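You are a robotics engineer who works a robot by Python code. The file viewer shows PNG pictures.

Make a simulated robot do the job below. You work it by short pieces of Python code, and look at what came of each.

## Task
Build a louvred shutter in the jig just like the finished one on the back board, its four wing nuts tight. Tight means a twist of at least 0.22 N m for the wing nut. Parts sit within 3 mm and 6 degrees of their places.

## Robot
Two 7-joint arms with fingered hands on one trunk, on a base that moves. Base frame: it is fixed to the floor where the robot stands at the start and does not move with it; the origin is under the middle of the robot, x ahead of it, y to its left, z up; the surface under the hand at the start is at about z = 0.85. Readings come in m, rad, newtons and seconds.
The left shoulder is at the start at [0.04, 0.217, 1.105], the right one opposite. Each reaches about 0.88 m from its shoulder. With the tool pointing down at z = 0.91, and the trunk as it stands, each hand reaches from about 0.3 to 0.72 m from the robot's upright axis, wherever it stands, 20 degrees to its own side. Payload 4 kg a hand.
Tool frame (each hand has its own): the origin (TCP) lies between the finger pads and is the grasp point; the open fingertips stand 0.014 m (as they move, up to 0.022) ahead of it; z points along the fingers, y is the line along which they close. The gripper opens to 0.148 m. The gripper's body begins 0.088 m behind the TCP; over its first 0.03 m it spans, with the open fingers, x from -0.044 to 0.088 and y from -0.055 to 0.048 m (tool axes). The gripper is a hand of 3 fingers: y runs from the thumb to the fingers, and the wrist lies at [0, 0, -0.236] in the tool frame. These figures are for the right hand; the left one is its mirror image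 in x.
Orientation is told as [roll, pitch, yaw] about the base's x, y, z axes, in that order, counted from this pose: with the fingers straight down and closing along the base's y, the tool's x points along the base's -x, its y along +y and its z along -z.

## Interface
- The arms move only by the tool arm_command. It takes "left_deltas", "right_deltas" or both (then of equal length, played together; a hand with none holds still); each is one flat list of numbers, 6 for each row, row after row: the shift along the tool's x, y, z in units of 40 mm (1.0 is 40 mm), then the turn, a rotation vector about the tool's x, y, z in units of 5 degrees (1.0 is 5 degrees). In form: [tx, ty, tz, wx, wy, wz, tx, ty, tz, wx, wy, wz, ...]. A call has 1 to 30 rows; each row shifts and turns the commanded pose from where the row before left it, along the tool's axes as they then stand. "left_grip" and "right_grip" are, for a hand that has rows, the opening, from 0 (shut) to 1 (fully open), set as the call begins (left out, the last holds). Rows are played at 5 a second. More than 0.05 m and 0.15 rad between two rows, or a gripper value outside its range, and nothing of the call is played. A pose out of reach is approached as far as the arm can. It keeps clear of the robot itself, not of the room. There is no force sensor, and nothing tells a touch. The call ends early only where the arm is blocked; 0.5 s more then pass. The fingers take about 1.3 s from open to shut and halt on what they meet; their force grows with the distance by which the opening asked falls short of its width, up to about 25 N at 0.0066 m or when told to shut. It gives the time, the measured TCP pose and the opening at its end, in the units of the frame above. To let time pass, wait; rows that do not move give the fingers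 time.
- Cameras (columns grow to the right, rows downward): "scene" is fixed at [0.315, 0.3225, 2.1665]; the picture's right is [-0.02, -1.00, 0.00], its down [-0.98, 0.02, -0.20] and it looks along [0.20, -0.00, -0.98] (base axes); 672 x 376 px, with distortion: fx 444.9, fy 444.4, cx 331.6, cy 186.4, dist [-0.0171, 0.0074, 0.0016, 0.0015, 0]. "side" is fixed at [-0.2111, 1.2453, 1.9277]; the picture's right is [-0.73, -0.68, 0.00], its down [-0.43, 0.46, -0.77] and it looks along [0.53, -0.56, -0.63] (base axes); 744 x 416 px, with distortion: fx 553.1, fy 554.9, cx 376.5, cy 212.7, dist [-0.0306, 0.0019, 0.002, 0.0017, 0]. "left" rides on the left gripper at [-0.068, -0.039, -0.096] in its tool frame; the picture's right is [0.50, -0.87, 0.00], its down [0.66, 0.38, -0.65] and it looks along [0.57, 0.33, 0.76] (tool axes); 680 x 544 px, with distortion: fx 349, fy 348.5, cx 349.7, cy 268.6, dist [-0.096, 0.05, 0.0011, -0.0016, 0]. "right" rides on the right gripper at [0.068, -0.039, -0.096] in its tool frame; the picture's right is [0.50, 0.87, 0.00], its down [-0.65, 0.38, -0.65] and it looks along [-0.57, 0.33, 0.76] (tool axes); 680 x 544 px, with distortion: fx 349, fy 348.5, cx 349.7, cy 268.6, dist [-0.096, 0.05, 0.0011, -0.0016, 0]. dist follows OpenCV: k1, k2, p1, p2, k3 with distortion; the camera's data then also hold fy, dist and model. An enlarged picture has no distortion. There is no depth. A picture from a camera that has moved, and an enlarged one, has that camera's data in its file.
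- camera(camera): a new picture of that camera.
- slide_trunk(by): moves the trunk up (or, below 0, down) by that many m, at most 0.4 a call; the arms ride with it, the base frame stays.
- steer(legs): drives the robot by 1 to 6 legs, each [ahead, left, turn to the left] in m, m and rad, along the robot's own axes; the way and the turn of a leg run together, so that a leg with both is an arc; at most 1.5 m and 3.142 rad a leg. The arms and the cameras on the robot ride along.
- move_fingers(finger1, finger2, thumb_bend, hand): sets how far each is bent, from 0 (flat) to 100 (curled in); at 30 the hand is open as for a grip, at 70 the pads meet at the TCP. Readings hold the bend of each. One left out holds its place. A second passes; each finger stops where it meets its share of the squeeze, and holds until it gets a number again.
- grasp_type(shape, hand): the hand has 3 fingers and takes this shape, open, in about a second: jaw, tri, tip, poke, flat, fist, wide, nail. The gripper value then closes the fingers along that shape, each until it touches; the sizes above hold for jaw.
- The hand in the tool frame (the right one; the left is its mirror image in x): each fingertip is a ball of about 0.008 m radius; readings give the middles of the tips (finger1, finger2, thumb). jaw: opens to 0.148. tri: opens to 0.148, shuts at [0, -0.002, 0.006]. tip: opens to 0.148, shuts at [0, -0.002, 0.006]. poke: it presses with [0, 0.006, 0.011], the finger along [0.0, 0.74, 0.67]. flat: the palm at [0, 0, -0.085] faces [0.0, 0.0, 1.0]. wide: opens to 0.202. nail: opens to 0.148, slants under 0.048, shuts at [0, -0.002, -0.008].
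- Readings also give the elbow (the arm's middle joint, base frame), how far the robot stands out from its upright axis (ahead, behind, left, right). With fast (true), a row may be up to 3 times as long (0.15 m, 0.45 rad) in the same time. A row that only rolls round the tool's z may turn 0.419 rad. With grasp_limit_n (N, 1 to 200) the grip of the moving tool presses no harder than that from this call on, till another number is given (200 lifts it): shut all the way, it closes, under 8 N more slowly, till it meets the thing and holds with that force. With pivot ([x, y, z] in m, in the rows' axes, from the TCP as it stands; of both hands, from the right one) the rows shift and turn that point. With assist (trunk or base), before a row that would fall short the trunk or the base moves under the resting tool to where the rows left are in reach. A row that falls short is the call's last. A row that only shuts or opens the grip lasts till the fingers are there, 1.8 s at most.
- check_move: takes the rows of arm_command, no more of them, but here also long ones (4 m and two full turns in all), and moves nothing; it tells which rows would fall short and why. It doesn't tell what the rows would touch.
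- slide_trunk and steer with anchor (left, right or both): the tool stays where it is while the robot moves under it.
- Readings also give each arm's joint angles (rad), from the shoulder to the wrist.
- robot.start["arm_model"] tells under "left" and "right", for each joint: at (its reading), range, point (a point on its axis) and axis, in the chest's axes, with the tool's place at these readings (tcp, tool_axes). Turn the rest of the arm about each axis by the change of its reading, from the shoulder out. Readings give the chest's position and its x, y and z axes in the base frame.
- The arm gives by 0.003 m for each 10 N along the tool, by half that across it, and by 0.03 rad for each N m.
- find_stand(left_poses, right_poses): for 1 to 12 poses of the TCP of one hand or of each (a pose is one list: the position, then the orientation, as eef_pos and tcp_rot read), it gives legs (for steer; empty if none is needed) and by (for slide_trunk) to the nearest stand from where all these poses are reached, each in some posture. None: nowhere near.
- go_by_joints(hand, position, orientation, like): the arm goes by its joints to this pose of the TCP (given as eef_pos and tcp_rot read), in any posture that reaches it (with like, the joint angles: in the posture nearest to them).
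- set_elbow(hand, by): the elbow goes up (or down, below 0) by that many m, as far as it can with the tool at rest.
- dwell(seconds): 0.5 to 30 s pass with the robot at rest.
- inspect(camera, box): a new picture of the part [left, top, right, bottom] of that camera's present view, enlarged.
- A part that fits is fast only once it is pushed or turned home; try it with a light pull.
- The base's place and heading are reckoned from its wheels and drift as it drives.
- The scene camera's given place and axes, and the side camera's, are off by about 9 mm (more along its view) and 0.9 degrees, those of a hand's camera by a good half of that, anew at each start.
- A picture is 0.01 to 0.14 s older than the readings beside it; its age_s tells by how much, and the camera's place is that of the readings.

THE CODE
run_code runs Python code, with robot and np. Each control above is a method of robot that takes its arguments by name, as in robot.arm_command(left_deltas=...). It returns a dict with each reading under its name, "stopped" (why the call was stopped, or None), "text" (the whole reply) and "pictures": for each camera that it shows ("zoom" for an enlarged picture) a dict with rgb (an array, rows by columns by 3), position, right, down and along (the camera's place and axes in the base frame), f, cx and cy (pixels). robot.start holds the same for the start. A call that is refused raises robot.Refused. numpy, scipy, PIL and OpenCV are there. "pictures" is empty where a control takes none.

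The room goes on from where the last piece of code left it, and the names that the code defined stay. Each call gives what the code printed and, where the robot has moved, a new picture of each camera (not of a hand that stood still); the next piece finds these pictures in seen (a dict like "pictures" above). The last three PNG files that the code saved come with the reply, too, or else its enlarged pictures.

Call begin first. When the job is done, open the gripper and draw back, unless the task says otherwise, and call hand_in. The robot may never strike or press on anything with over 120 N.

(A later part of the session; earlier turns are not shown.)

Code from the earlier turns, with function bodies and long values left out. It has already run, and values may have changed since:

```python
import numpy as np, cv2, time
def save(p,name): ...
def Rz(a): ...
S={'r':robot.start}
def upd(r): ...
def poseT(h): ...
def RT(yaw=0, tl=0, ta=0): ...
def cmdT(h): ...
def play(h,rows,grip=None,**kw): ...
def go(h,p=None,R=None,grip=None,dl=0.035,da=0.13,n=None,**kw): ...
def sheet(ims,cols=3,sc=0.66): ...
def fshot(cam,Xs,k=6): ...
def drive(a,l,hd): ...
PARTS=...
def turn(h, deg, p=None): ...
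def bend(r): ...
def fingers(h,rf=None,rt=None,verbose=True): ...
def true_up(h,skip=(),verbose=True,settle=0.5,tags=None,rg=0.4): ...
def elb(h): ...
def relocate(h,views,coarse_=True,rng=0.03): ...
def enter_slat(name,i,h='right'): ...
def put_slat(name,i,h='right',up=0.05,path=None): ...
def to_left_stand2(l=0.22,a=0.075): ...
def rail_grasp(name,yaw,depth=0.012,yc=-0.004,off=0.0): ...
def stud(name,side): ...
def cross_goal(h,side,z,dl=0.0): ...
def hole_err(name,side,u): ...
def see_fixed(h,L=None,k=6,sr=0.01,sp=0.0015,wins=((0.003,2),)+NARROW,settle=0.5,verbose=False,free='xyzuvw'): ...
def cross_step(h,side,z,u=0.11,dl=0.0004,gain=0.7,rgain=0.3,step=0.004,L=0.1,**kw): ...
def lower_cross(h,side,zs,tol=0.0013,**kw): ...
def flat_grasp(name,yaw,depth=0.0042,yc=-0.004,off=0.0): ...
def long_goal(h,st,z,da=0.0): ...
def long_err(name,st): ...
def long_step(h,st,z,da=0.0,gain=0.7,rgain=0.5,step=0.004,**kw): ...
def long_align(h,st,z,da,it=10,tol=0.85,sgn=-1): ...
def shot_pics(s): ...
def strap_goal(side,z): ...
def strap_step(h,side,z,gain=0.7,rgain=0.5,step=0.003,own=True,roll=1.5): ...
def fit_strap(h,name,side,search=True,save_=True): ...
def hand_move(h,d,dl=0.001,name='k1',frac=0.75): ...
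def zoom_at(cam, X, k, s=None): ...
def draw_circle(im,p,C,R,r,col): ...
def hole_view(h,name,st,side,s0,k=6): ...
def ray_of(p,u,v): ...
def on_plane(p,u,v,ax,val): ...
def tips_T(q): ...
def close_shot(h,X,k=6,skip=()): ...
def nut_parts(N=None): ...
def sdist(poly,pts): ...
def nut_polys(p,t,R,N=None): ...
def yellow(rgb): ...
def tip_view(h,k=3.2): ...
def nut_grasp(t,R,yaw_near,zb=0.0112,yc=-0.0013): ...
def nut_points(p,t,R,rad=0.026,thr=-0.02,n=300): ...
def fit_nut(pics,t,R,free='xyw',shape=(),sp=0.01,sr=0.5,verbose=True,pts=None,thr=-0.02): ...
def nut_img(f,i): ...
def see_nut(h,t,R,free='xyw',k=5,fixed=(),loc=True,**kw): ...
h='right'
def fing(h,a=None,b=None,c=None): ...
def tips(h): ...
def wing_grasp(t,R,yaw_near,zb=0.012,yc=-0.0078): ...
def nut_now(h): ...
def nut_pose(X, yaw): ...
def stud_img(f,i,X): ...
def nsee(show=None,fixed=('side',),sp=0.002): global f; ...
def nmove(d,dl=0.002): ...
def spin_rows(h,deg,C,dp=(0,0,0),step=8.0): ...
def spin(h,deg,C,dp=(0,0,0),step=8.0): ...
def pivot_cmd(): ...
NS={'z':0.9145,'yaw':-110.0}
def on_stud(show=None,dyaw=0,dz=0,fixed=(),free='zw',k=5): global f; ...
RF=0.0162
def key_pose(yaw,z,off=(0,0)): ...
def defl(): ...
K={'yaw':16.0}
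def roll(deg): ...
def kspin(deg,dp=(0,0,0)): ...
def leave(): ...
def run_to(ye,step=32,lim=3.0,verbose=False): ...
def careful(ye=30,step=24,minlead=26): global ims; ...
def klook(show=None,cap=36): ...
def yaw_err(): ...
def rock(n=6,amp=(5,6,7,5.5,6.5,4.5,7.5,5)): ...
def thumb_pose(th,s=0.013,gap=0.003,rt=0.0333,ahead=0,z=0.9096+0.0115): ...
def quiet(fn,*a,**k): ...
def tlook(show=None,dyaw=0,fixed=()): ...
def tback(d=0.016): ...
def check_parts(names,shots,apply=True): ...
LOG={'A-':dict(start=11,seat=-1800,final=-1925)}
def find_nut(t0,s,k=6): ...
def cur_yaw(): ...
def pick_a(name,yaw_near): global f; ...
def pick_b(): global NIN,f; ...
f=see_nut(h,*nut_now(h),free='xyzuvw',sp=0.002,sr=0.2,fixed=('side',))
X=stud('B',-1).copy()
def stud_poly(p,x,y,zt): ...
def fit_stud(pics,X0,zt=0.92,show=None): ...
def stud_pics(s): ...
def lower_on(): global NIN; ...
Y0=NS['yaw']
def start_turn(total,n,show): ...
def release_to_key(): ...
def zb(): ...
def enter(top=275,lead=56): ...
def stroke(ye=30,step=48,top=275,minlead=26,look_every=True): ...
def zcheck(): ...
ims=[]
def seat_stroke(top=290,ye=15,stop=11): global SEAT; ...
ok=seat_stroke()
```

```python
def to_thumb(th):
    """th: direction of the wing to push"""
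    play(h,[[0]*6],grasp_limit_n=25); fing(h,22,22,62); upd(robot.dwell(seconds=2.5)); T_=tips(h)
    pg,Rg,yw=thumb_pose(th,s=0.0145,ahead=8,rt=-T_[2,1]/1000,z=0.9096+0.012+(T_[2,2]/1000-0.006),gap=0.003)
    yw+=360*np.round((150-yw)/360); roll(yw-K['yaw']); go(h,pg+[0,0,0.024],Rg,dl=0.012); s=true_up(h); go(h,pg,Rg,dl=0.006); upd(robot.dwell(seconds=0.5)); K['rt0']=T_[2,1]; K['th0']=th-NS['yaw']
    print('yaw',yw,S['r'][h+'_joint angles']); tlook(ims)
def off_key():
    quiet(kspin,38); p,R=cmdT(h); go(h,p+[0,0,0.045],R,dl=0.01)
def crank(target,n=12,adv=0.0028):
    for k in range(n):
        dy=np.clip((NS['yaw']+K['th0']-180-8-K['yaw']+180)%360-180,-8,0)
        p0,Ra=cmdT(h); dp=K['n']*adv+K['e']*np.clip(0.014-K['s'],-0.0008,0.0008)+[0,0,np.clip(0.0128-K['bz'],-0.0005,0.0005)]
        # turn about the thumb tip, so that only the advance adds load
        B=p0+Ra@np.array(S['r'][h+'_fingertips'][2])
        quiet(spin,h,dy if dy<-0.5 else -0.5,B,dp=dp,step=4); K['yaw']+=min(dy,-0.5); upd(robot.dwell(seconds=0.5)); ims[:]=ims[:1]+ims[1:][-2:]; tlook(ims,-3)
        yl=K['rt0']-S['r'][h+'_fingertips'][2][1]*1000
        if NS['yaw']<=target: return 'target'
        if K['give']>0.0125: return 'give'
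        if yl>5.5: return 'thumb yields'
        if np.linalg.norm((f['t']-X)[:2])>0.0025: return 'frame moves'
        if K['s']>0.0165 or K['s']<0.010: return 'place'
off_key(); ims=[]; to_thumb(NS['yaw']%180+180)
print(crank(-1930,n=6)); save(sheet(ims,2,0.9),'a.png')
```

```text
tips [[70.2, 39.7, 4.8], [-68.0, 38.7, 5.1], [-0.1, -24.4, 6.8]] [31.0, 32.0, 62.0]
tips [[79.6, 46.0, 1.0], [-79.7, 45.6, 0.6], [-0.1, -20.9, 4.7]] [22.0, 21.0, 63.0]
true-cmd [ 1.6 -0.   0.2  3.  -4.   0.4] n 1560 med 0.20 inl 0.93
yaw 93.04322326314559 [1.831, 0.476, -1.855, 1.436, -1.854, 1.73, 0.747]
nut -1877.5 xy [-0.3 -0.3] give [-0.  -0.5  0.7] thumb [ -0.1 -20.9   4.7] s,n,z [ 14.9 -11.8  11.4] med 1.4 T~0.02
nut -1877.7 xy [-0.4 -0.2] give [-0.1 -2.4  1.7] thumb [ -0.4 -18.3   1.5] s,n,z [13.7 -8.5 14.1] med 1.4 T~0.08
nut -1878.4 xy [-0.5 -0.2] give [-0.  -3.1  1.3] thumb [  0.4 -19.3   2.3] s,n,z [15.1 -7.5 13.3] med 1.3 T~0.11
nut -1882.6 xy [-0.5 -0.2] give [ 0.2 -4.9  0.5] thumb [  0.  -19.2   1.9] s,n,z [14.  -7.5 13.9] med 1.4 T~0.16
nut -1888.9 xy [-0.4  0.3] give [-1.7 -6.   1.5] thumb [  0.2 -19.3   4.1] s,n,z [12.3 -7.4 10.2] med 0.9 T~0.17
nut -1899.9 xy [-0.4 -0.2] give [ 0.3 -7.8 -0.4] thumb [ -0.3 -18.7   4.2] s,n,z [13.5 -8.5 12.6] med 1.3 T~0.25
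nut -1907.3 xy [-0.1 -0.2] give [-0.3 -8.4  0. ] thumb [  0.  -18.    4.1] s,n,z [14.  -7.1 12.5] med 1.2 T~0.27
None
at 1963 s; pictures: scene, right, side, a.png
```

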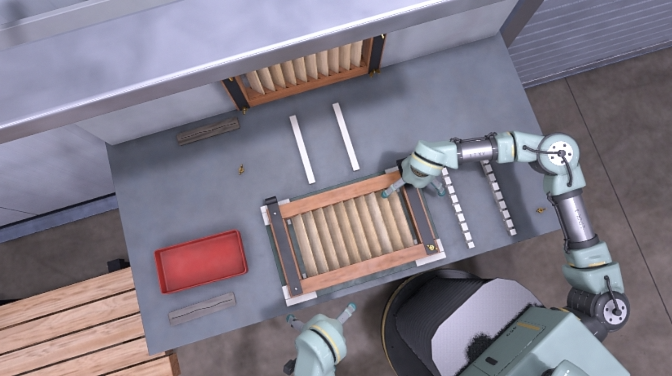

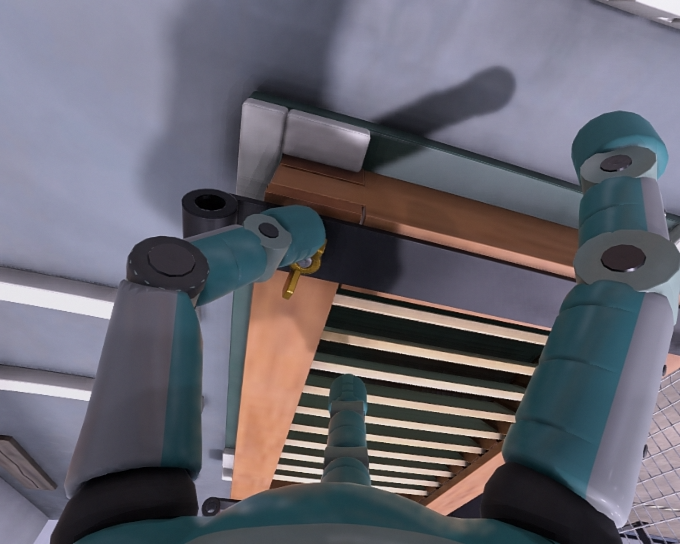

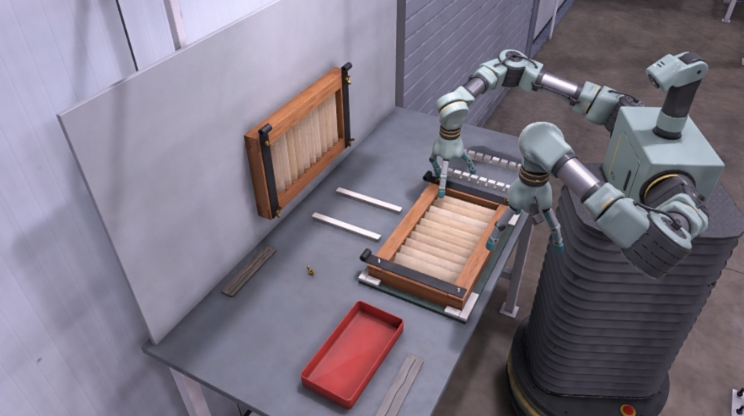

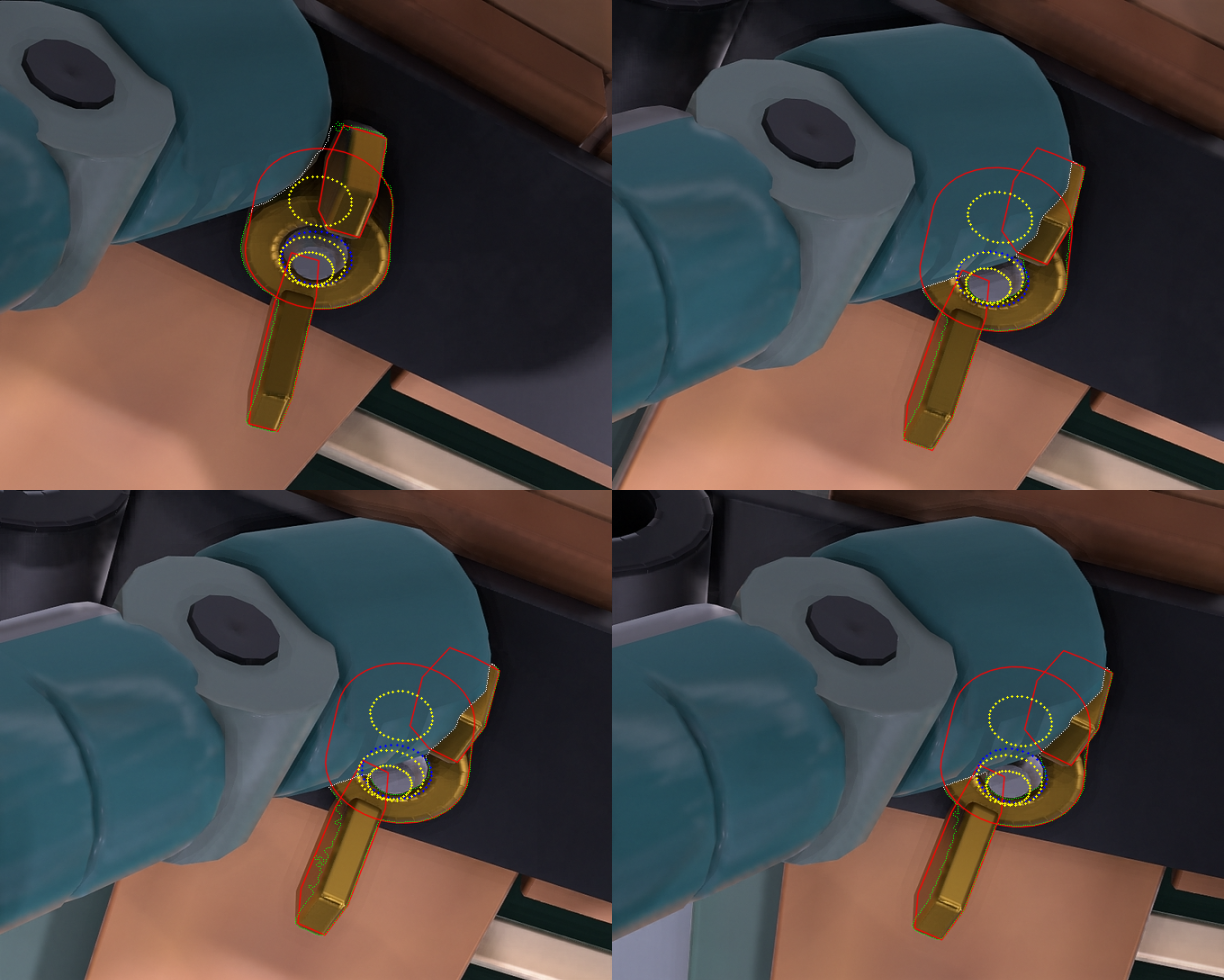

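```python
print(crank(-1933,n=6)); save(sheet(ims,2,0.9),'a.png')
```

```text
nut -1915.0 xy [-0.1 -0.2] give [-0.3 -9.4  0.4] thumb [ -0.3 -17.8   4.4] s,n,z [14.3 -7.1 12.1] med 1.2 T~0.31
nut -1920.6 xy [-0.6 -0.1] give [-0.3 -9.2  0.6] thumb [ -0.7 -19.4   4.4] s,n,z [14.2 -7.6 12.4] med 1.3 T~0.30
nut -1925.2 xy [-0.4 -0. ] give [ -0.8 -10.3   0.6] thumb [ -0.2 -18.9   3.8] s,n,z [14.9 -6.5 13.4] med 1.4 T~0.36
nut -1928.4 xy [-0.5 -0. ] give [ -1.  -10.7  -0.5] thumb [ -0.3 -21.4   5.7] s,n,z [14.9 -7.6 12.3] med 1.6 T~0.37
nut -1929.6 xy [-0.3  0.1] give [ -1.  -11.2  -0.9] thumb [ -0.1 -23.4   6. ] s,n,z [15.2 -7.4 12.8] med 1.5 T~0.39
nut -1932.8 xy [-1.7 -0.1] give [ 0.4 -9.9 -2. ] thumb [  0.2 -26.2   7.8] s,n,z [15.3 -7.7 12.1] med 1.3 T~0.35
None
at 1972 s; pictures: scene, right, side, a.png
```

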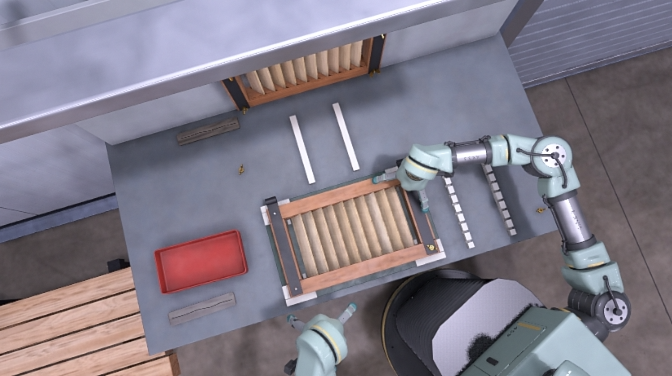

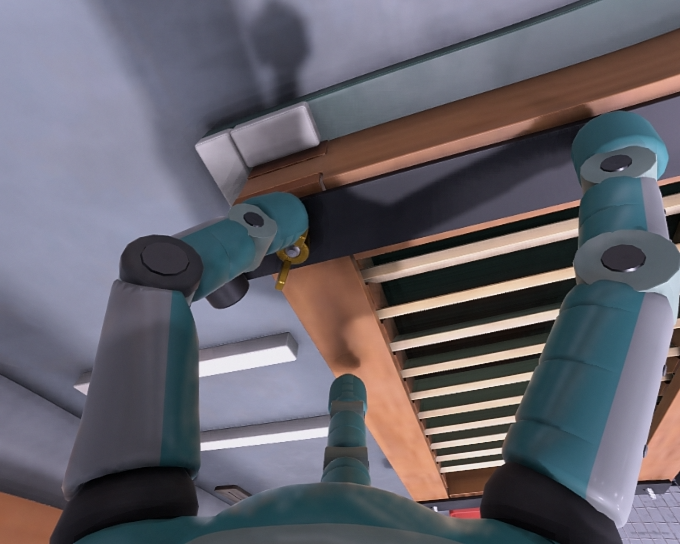

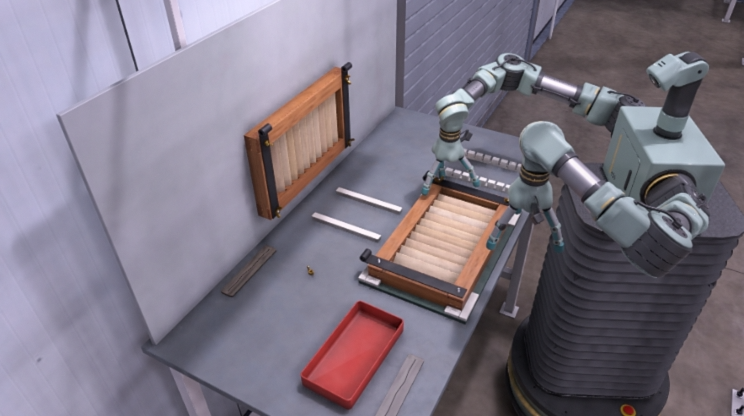

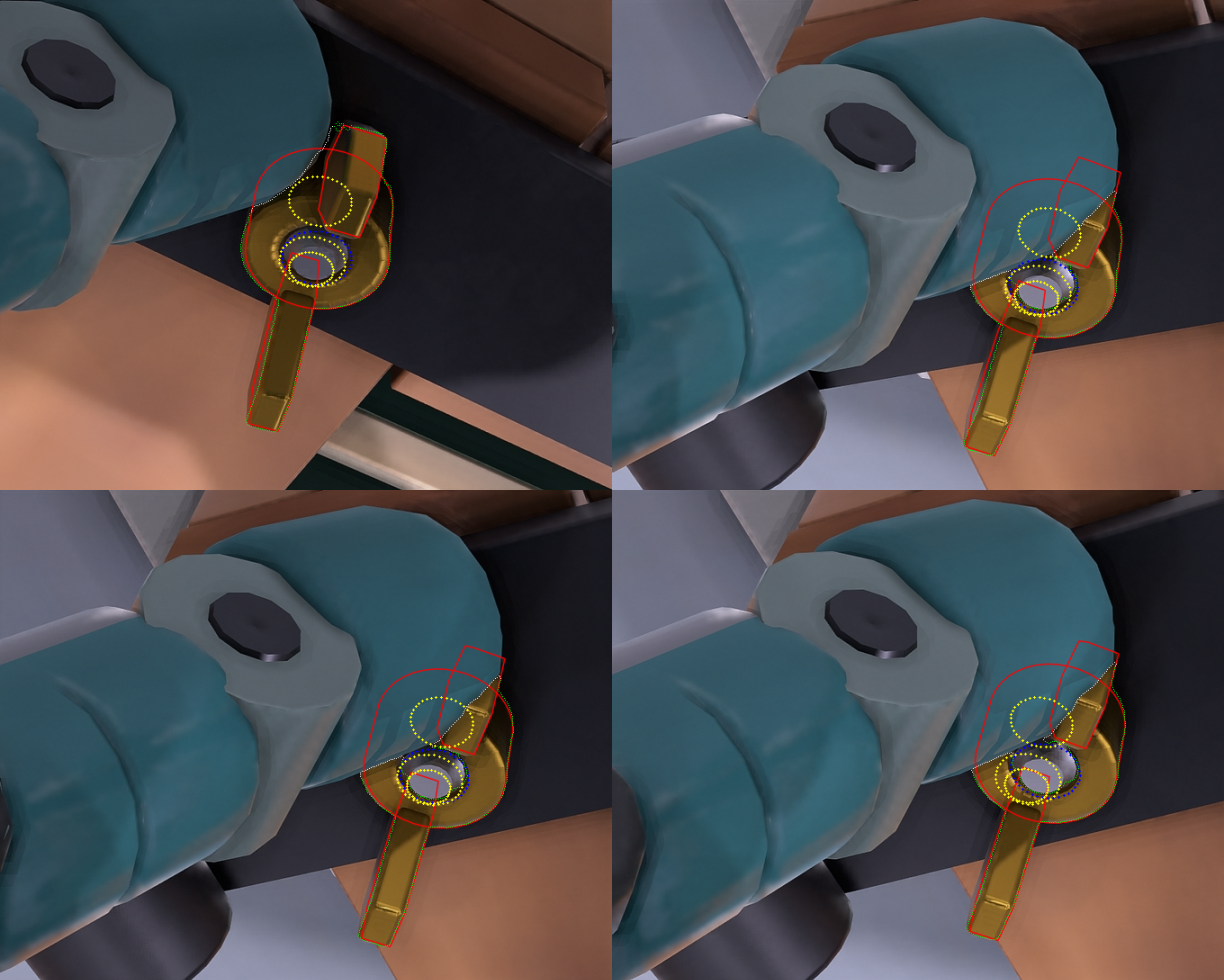

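```python
def finish(tag):
    tback(0.02); ims[:]=[]; tlook(ims)
    p,R=cmdT(h); go(h,p+[0,0,0.06],R,dl=0.01)
    play(h,[[0]*6],grasp_limit_n=15); upd(robot.grasp_type(shape='jaw',hand=h)); upd(robot.dwell(seconds=1)); play(h,[[0]*6],grasp_limit_n=5)
    s=true_up(h); on_stud(ims,free='xyzuvw',fixed=('side',)); LOG[tag]=dict(start=Y0,final=NS['yaw'],xy=f['t'][:2].copy()); print(LOG)
    sh2=[fshot(c,[np.array([a,l,0.9]) for a in (0.5,) for l in (-0.13,0.13)],4) for c in ('side','scene')]
    check_parts(('s1','s2','k1','k2','r1','r2'),sh2,apply=False); return sh2
sh2=finish('B-'); save(sheet(ims+[sh2[0].pic(0)['rgb']],2,0.9),'a.png')
```

```text
nut -1931.8 xy [-1.6 -0.1] give [0.9 0.3 0.6] thumb [  0.  -20.9   5.3] s,n,z [ 15.9 -11.6  11.6] med 1.0 T~-0.02
true-cmd [ 0.1 -0.6  1.1  2.1  3.7  1.1] n 1530 med 0.24 inl 0.92
nut [ 609.7 -196.8  909.3] [-0.9, 1.3, -131.9] n [346, 315] med 1.24 inl 0.65
   in hand [-15.5  -7.6  79. ] axis [ 1.3 -0.8] yaw -5.7
   z 909.30 yaw -1931.9 tcp-cmd [-0. -0.  0.] q7 1.567
{'A-': {'start': 11, 'seat': -1800, 'final': -1925}, 'B-': {'start': 12.422465433692738, 'final': np.float64(-1931.8749772070285), 'xy': array([ 0.60968681, -0.19676332])}}
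s1 at [0.3889 0.0001 0.9052] [ 0.    0.03 89.9 ] moved [-0.5 -0.   0.   0.   0.  -1.9] sd [0.  0.2 0.4] n [150, 231] med 0.25
s2 at [0.6107 0.0009 0.9053] [ 0.    0.03 89.9 ] moved [-0.5 -0.2  0.   0.   0.  -2. ] sd [0.  0.2 0.4] n [347, 105] med 0.08
k1 at [0.5013 0.1985 0.9095] [-0.01  0.07  0.06] moved [ 0.  -0.1  0.   0.   0.  -2.9] sd [0.1 0.  0.6] n [303, 106] med 0.17
k2 at [ 0.4986 -0.1976  0.9094] [-0.33 -0.03 -0.25] moved [-2.7  0.3  0.   0.   0.   0.4] sd [0.2 0.1 0.9] n [275, 87] med 0.07
r1 at [0.5    0.1988 0.8622] [  -0.07    0.08 -179.84] moved [-0.   0.   0.   0.   0.  -0.3] sd [0.2 0.1 1. ] n [239, 60] med 0.13
r2 at [ 0.4999 -0.1971  0.8625] [  0.07  -0.1  179.96] moved [-0.8  0.1  0.   0.   0.   0.3] sd [0.3 0.1 1.6] n [124, 55] med 0.11
at 1979 s; pictures: scene, right, side, a.png
```

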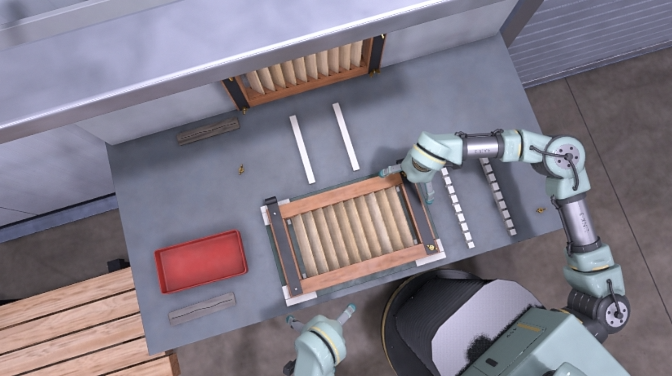

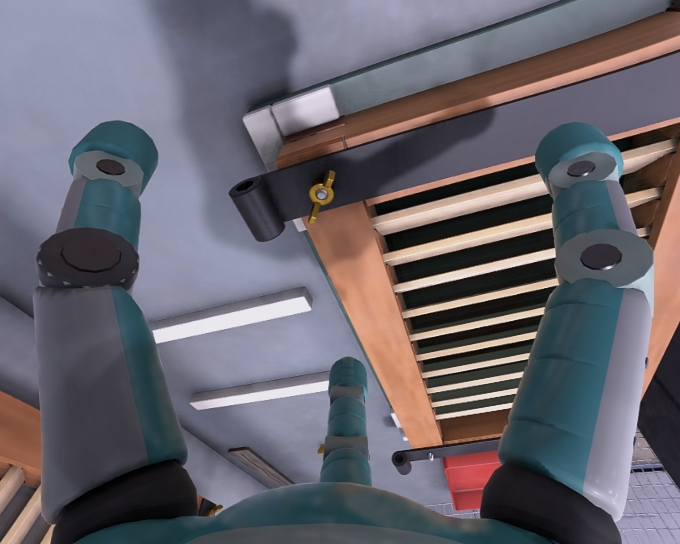

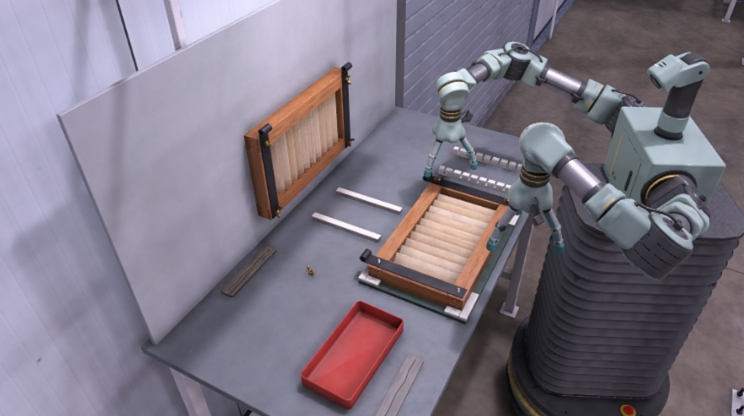

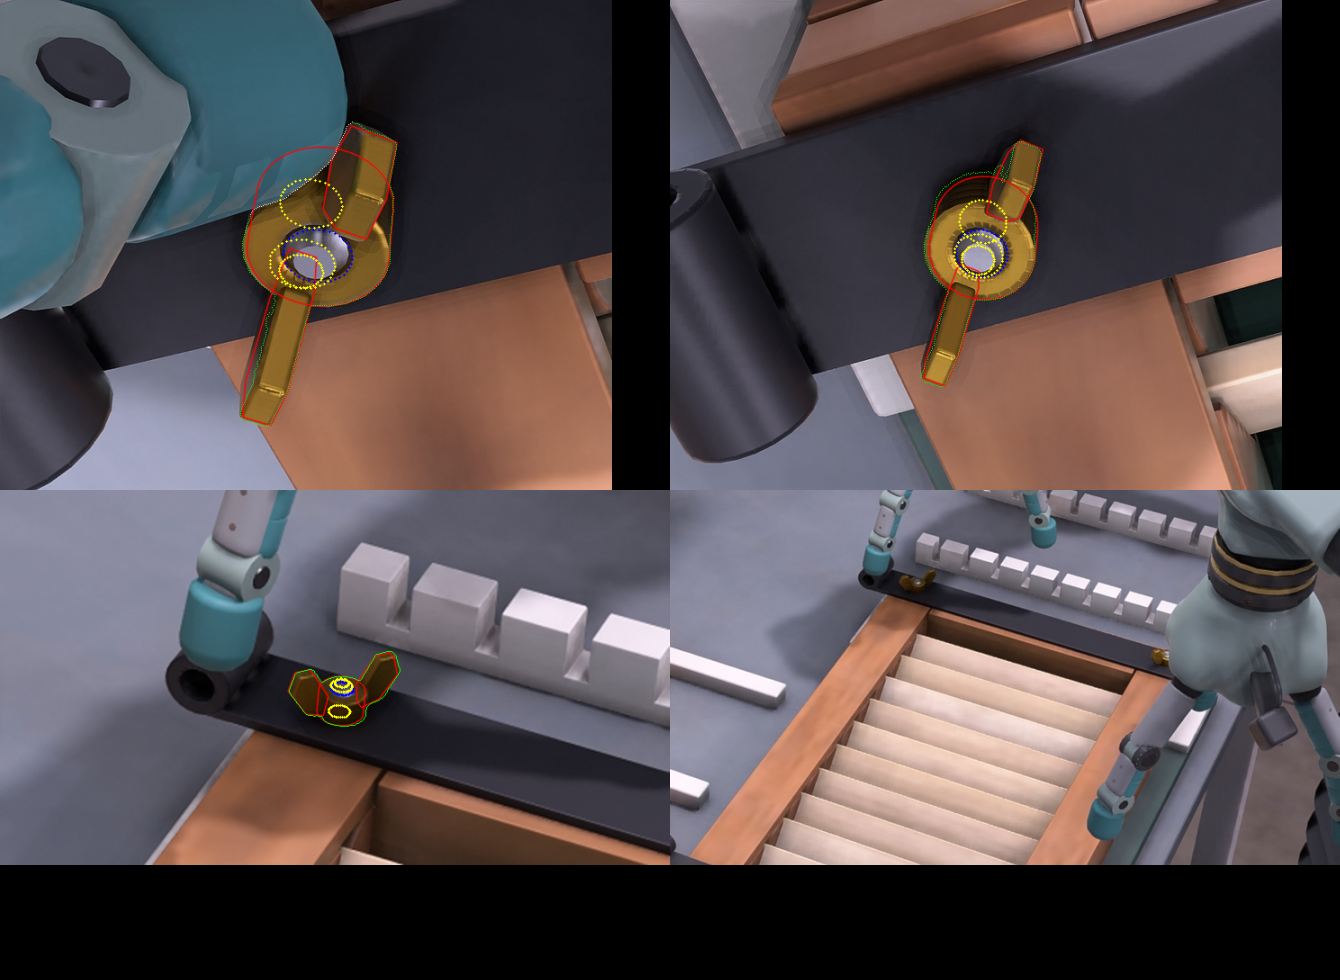

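```python
quiet(check_parts,('s1','s2','k1','k2','r1','r2'),sh2,True)
k_,t_,R_=PARTS['A']; PARTS['A']=(k_,np.array([0.3898,0.0001,0.862]),Rz(-0.0019)@R_)
k_,t_,R_=PARTS['B']; PARTS['B']=(k_,np.array([0.6099,0.0008,0.862]),Rz(-0.0019)@R_)
p,R=cmdT(h); go(h,[p[0],p[1],1.02],R); turn(h,178-cur_yaw(),[0.54,-0.33,1.02]); K['yaw']=178; go(h,None,RT(178))
drive(-0.074,-0.414,24.5); print(cmdT(h)[0])
ss=relocate(h,[([0.44,-0.33,1.0],RT(120)),([0.44,-0.45,0.98],RT(120))],rng=0.02); K['yaw']=120
print([s_.q for s_ in ss]); print(S['r'][h+'_joint angles'],elb(h))
```

```text
base [-0.075 -0.416] 24.3
[ 0.44197881 -0.44387601  1.01870756]
coarse [10.422  0.006 -0.002  0.002]
locate right n 910 med 0.21 inl 0.89 shift [-0.   0.3 -0.4  1.5 -1.6  6.3] sd [0.3 0.3 0.1 1.  1.  0.5]
W -0.205 [ 0.0227 -0.1648  0.0002] dz -0.0004
locate right n 449 med 0.17 inl 0.86 shift [ 0.6  1.1  0.1  0.  -1.9  1.1] sd [0.2 0.2 0.2 0.8 0.9 0.5]
W -0.2044 [ 0.0228 -0.1645  0.0002] dz -0.0001
 true-cmd [[-1.0, 1.2, 0.5, 4.6, -1.4, 0.2], [-0.5, -0.1, -0.2, 3.8, -0.5, 1.0]]
base [-0.073 -0.418] 24.3
[(910, np.float64(0.21005543253986847), np.float64(0.889010989010989)), (449, np.float64(0.165388765367922), np.float64(0.8641425389755011))]
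[2.023, 0.834, -1.855, 1.923, -1.854, 1.838, 0.356] [ 0.375 -0.726  1.222]
at 1991 s; pictures: scene, right, left, side, 7736_zoom.png, 7737_zoom.png, 7738_zoom.png
```

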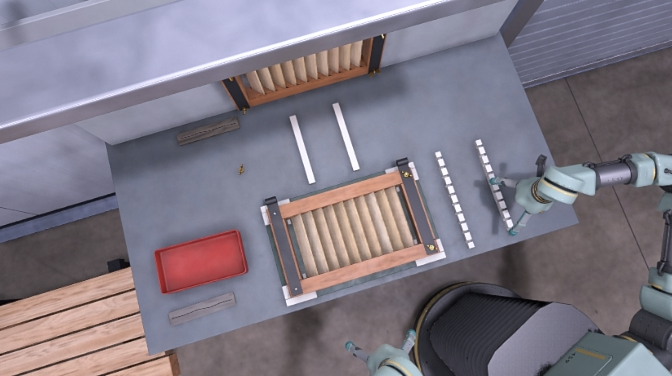

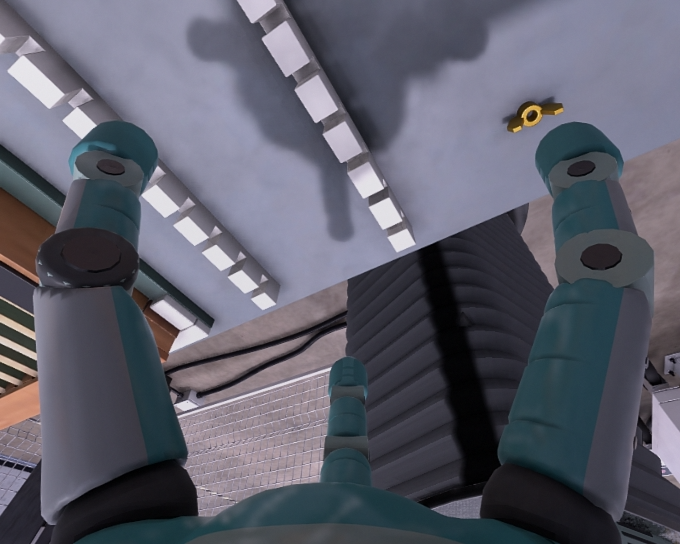

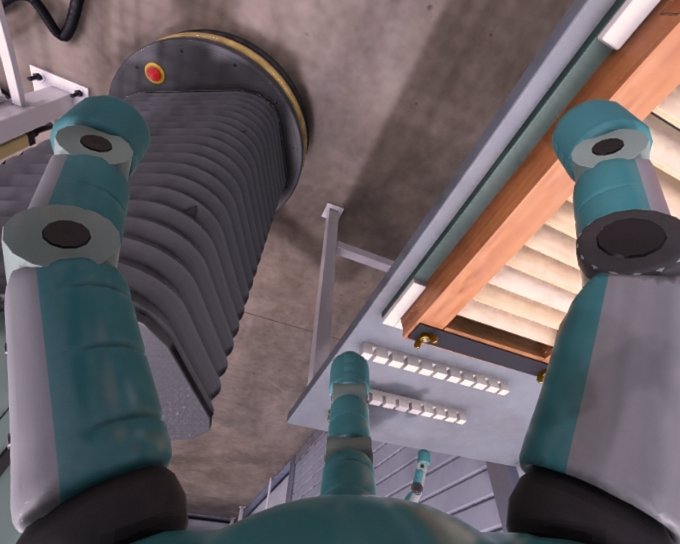

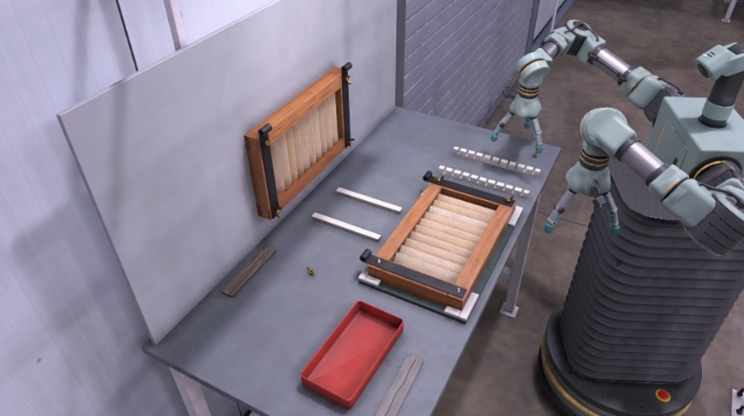

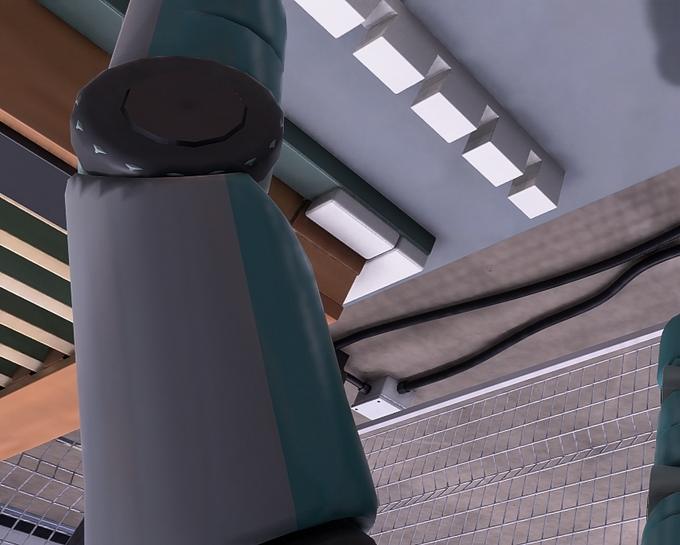

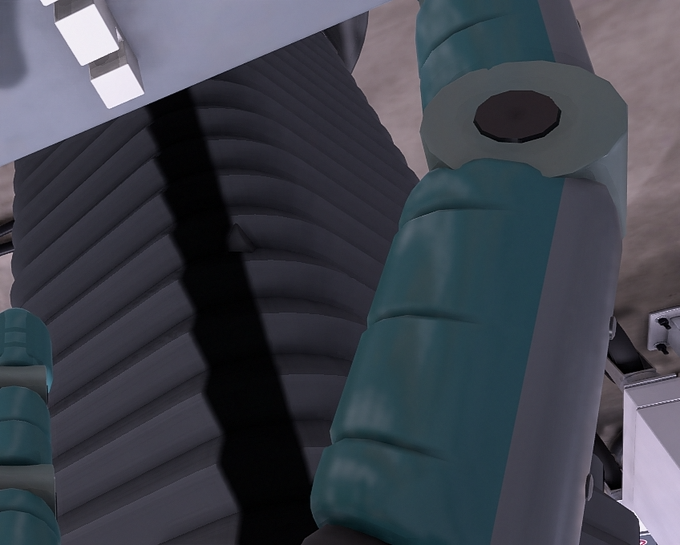

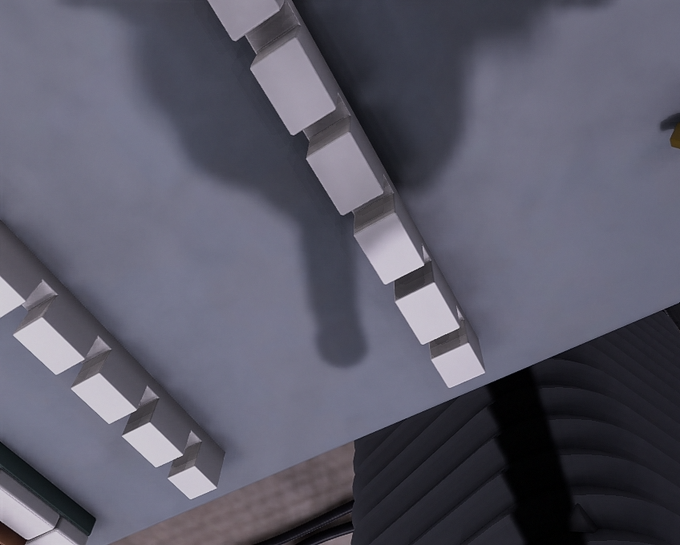

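```python
pick_a('n4',177); save(nut_img(f,0),'a.png')
```

```text
tips [[26.3, 14.1, 8.0], [-24.7, 14.8, 7.9], [-0.5, -38.2, 6.4]] [57.0, 58.0, 54.0]
tips [[14.1, 7.8, 5.9], [-14.4, 9.3, 6.8], [-0.5, -38.2, 6.4]] [65.0, 65.0, 54.0]
true-cmd [ 0.9 -0.1  0.8 -5.6 -0.3 -2.1] n 85 med 0.15 inl 0.85
nut [ 400.  -563.1  850. ] [0.0, 0.0, 87.7] n [293] med 1.47 inl 0.69
   in hand [-0.5 -7.7 36.9] axis [0.  0.1] yaw 89.6
true-cmd [-2.1  0.3 -0.9  1.2 -0.4 -1.8] n 28 med 0.21 inl 0.86
nut [ 400.6 -559.1  850. ] [0.0, 0.0, 87.3] n [325] med 1.17 inl 0.82
   in hand [ -0.4 -11.4  17.3] axis [ 0. -0.] yaw -89.6
tips [[14.1, 7.8, 5.9], [-14.4, 9.3, 6.8], [-0.5, -38.2, 6.4]] [65.0, 65.0, 54.0]
[1.957, 1.206, -2.054, 2.227, -2.042, 1.667, -0.627] [0.4321, -0.6005, 1.1505]
at 2004 s; pictures: scene, right, side, a.png
```

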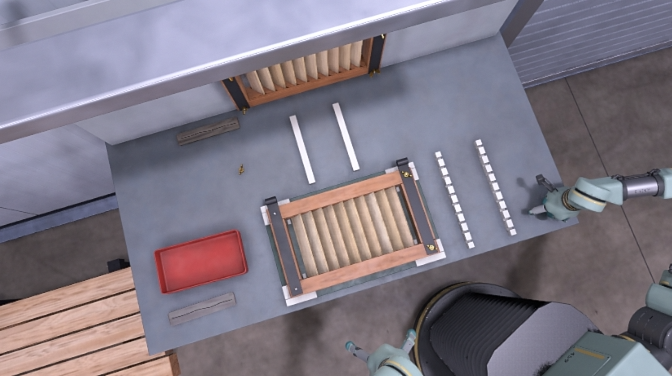

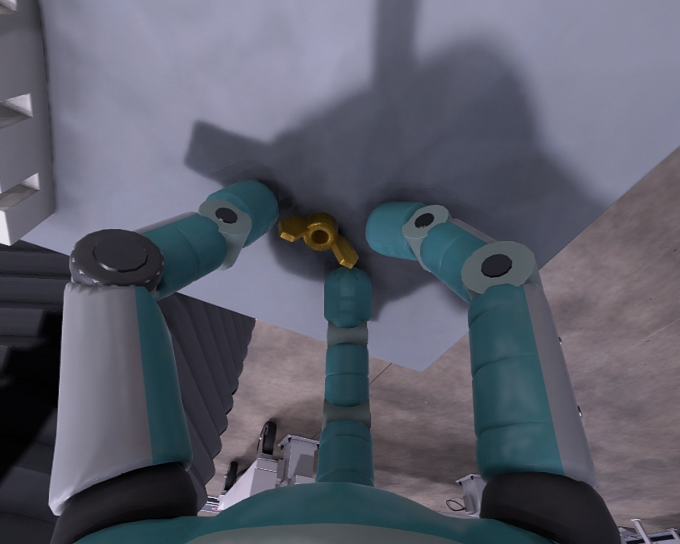

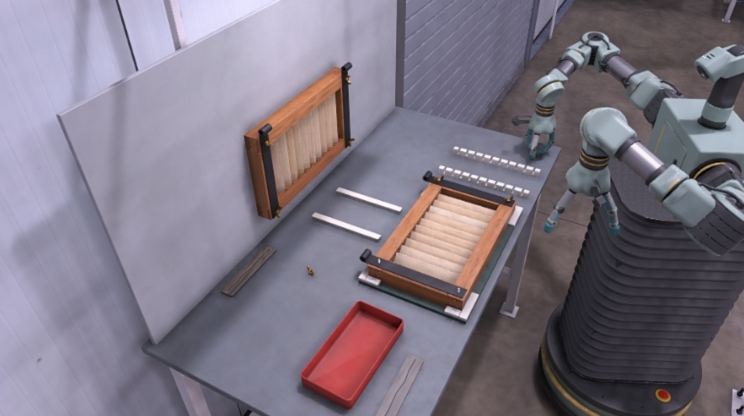

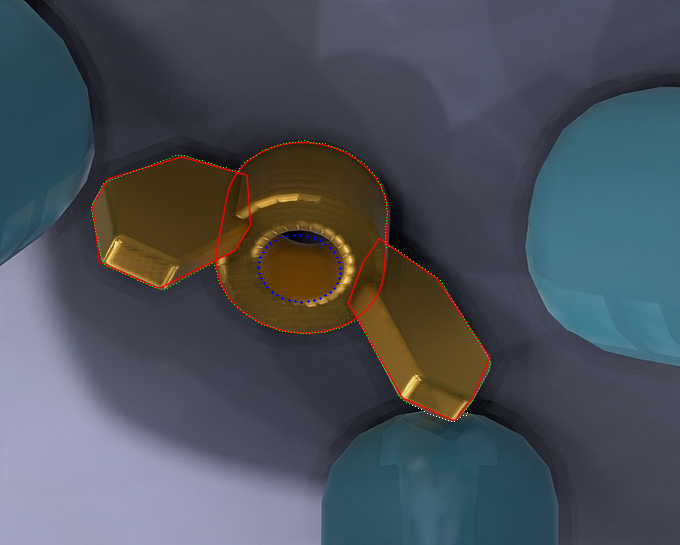

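```python
p,R=cmdT(h); e=f['in'][0]-[0,-0.0076,0.0177]; e[2]=0; go(h,p+R@e,R,dl=0.002); upd(robot.dwell(seconds=0.5))
f=see_nut(h,f['t'],f['R']); print(poseT(h)[0],cmdT(h)[0])
e=f['in'][0]-[0,-0.0076,0.0177]
if np.linalg.norm(e[:2])<0.0013: pick_b()
```

```text
nut [ 400.  -559.3  850. ] [0.0, 0.0, 87.8] n [316] med 1.72 inl 0.60
   in hand [-1.  -7.  18.9] axis [ 0.  -0.1] yaw 89.8
[ 0.40238504 -0.56722928  0.86792325] [ 0.3993859  -0.56701877  0.8677    ]
tips [[10.5, 5.0, 5.8], [-11.4, 6.5, 6.3], [-0.5, -38.2, 6.4]] [68.0, 68.0, 54.0]
tips [[7.3, 3.6, 6.1], [-8.2, 3.7, 6.3], [-0.5, -38.2, 6.4]] [70.0, 69.0, 54.0]
tips [[7.3, 3.6, 6.1], [-8.2, 3.7, 6.3], [-0.5, -38.2, 6.4]] [70.0, 69.0, 54.0]
nut [ 401.6 -558.1  850. ] [0.0, 0.0, 89.0] n [217] med 1.15 inl 0.70
   in hand [ 0.2 -9.2 15.1] axis [-0. -0.] yaw 88.5
tips [[7.3, 3.6, 6.1], [-7.8, 4.9, 7.1], [-0.5, -32.2, 5.4]] [70.0, 69.0, 58.0]
tips [[7.3, 3.6, 6.1], [-7.8, 4.9, 7.1], [-0.5, -32.2, 5.4]] [70.0, 69.0, 58.0]
nut [ 401.5 -559.   850. ] [0.0, 0.0, 89.0] n [189] med 1.02 inl 0.69
   in hand [ 0.1 -8.3 15.3] axis [-0. -0.] yaw 88.6
tips [[7.6, 6.3, 5.5], [-8.2, 5.8, 7.8], [0.4, -28.5, 5.4]] [69.0, 68.0, 58.0]
tips [[7.6, 6.3, 5.5], [-8.2, 5.8, 7.8], [0.4, -28.5, 5.4]] [69.0, 68.0, 58.0]
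nut [ 400.5 -561.6  850. ] [0.0, 0.0, 92.1] n [166] med 3.46 inl 0.32
   in hand [-0.7 -5.7 16. ] axis [-0.1 -0. ] yaw 85.4
tips [[7.6, 6.3, 5.5], [-8.2, 5.8, 7.8], [0.4, -28.5, 5.4]] [69.0, 68.0, 58.0]
nut [ 401.7 -560.2  856.1] [-4.0, -8.0, 88.7] n [161, 53] med 1.88 inl 0.54
   in hand [-0.4 -6.7 16. ] axis [-3.8  7.9] yaw 88.9
at 2013 s; pictures: scene, right, side, a.png
```

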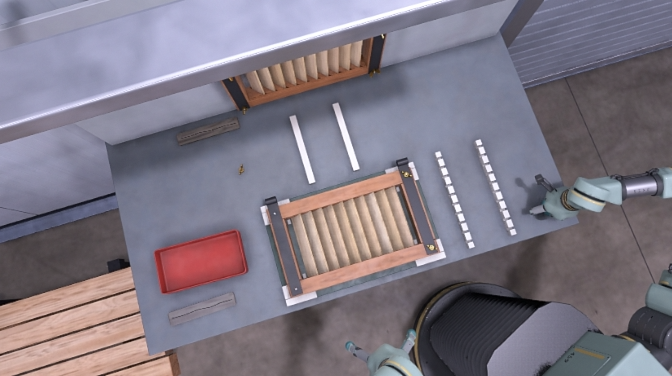

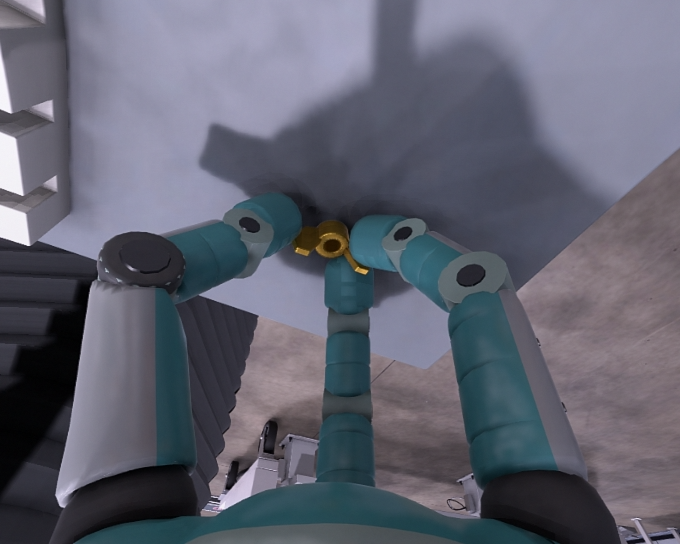

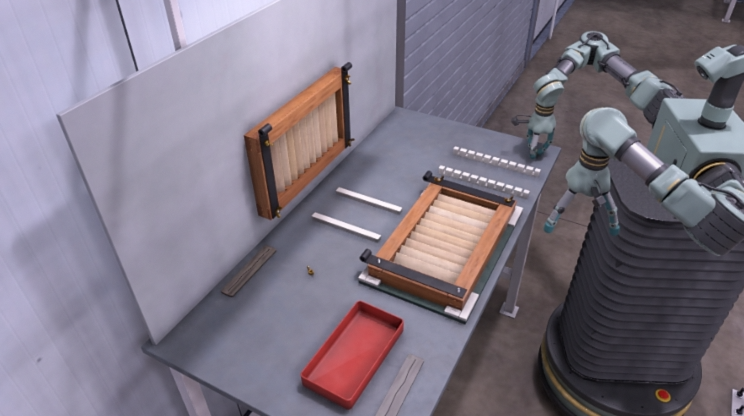

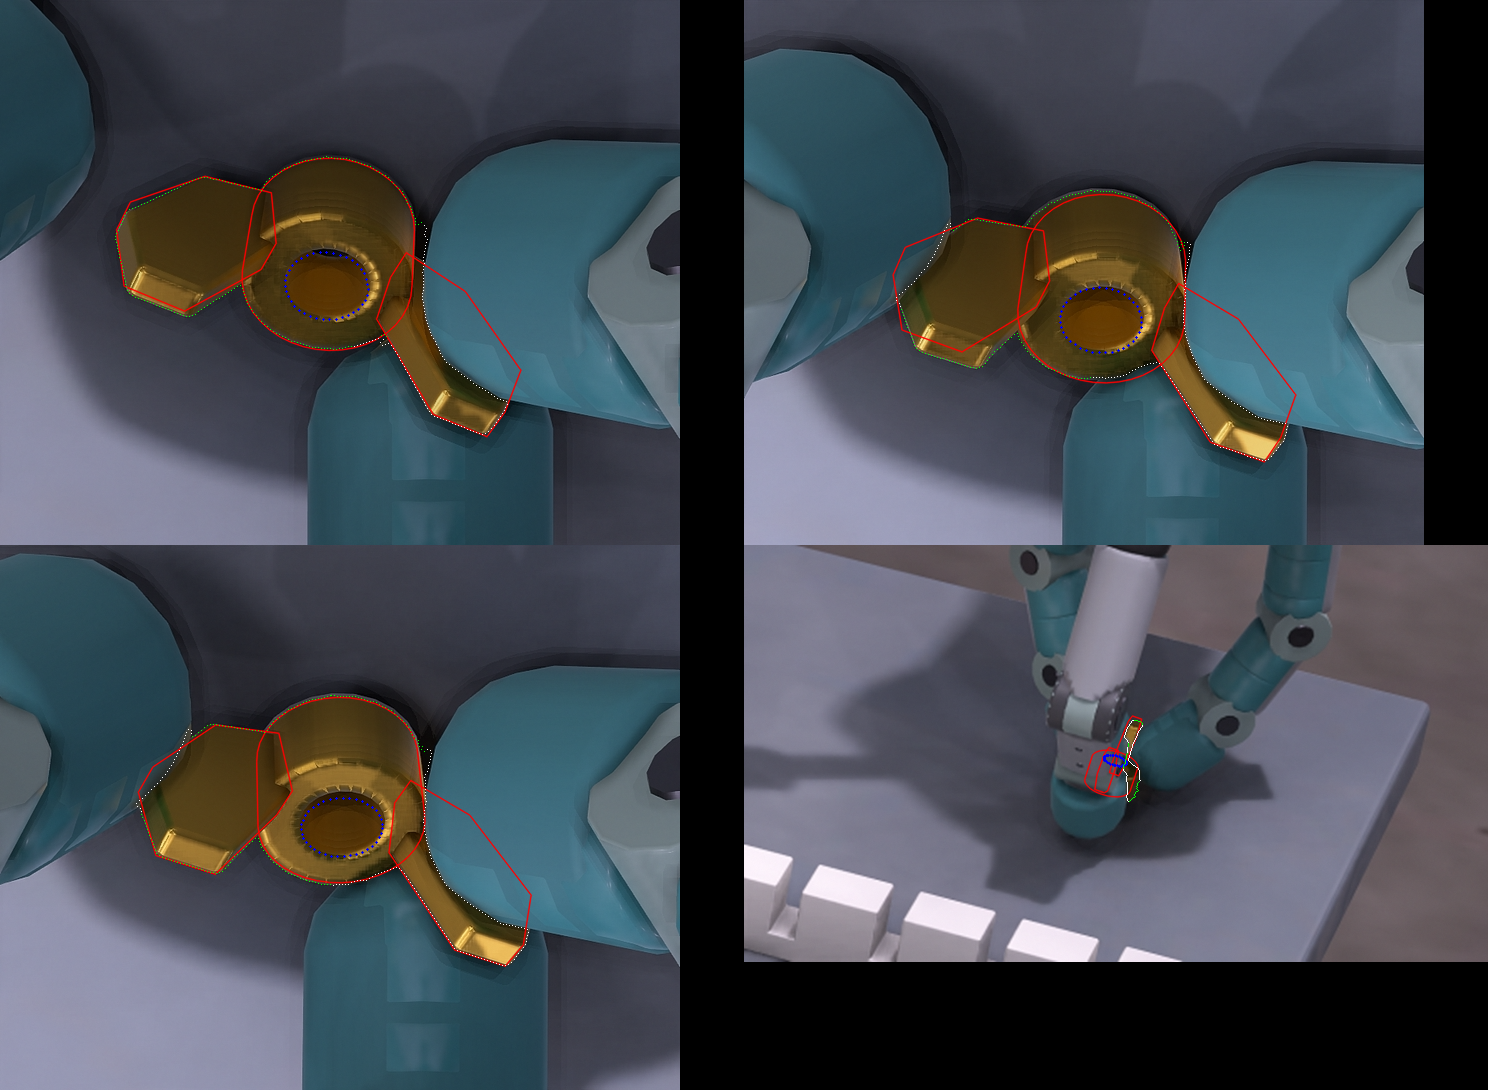

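```python
NIN=f['in']; ims=[]
p,R=cmdT(h); go(h,p+[0,0,0.004],dl=0.002); turn(h,55,p+[0.02,0.01,0.004]); K['yaw']+=55
f=see_nut(h,*nut_now(h),free='xyzuvw',sp=0.002,sr=0.2,fixed=('side',)); ims+=[nut_img(f,0),nut_img(f,1)]
p,R=cmdT(h)
for k in range(2): go(h,p+[0.03,0,0],dl=0.03); go(h,p,dl=0.03)
upd(robot.dwell(seconds=8)); tips(h)
f=see_nut(h,*nut_now(h),free='xyzuvw',sp=0.002,sr=0.2,fixed=('side',)); ims+=[nut_img(f,0),nut_img(f,1)]
save(sheet(ims,2,1.0),'a.png')
```

```text
locate: too few edges
nut [ 415.8 -554.2  861. ] [-2.7, -8.2, 143.6] n [168, 71] med 0.93 inl 0.67
   in hand [ 0.2 -7.1 15. ] axis [-2.9  8.1] yaw 89.0
tips [[7.6, 6.3, 5.5], [-8.2, 5.8, 7.8], [0.4, -28.5, 5.4]] [69.0, 68.0, 58.0]
locate: too few edges
nut [ 416.  -554.7  861.2] [-2.7, -8.5, 143.6] n [166, 71] med 0.87 inl 0.69
   in hand [ 0.2 -7.  15. ] axis [-3.   8.4] yaw 89.0
at 2027 s; pictures: scene, right, side, a.png
```

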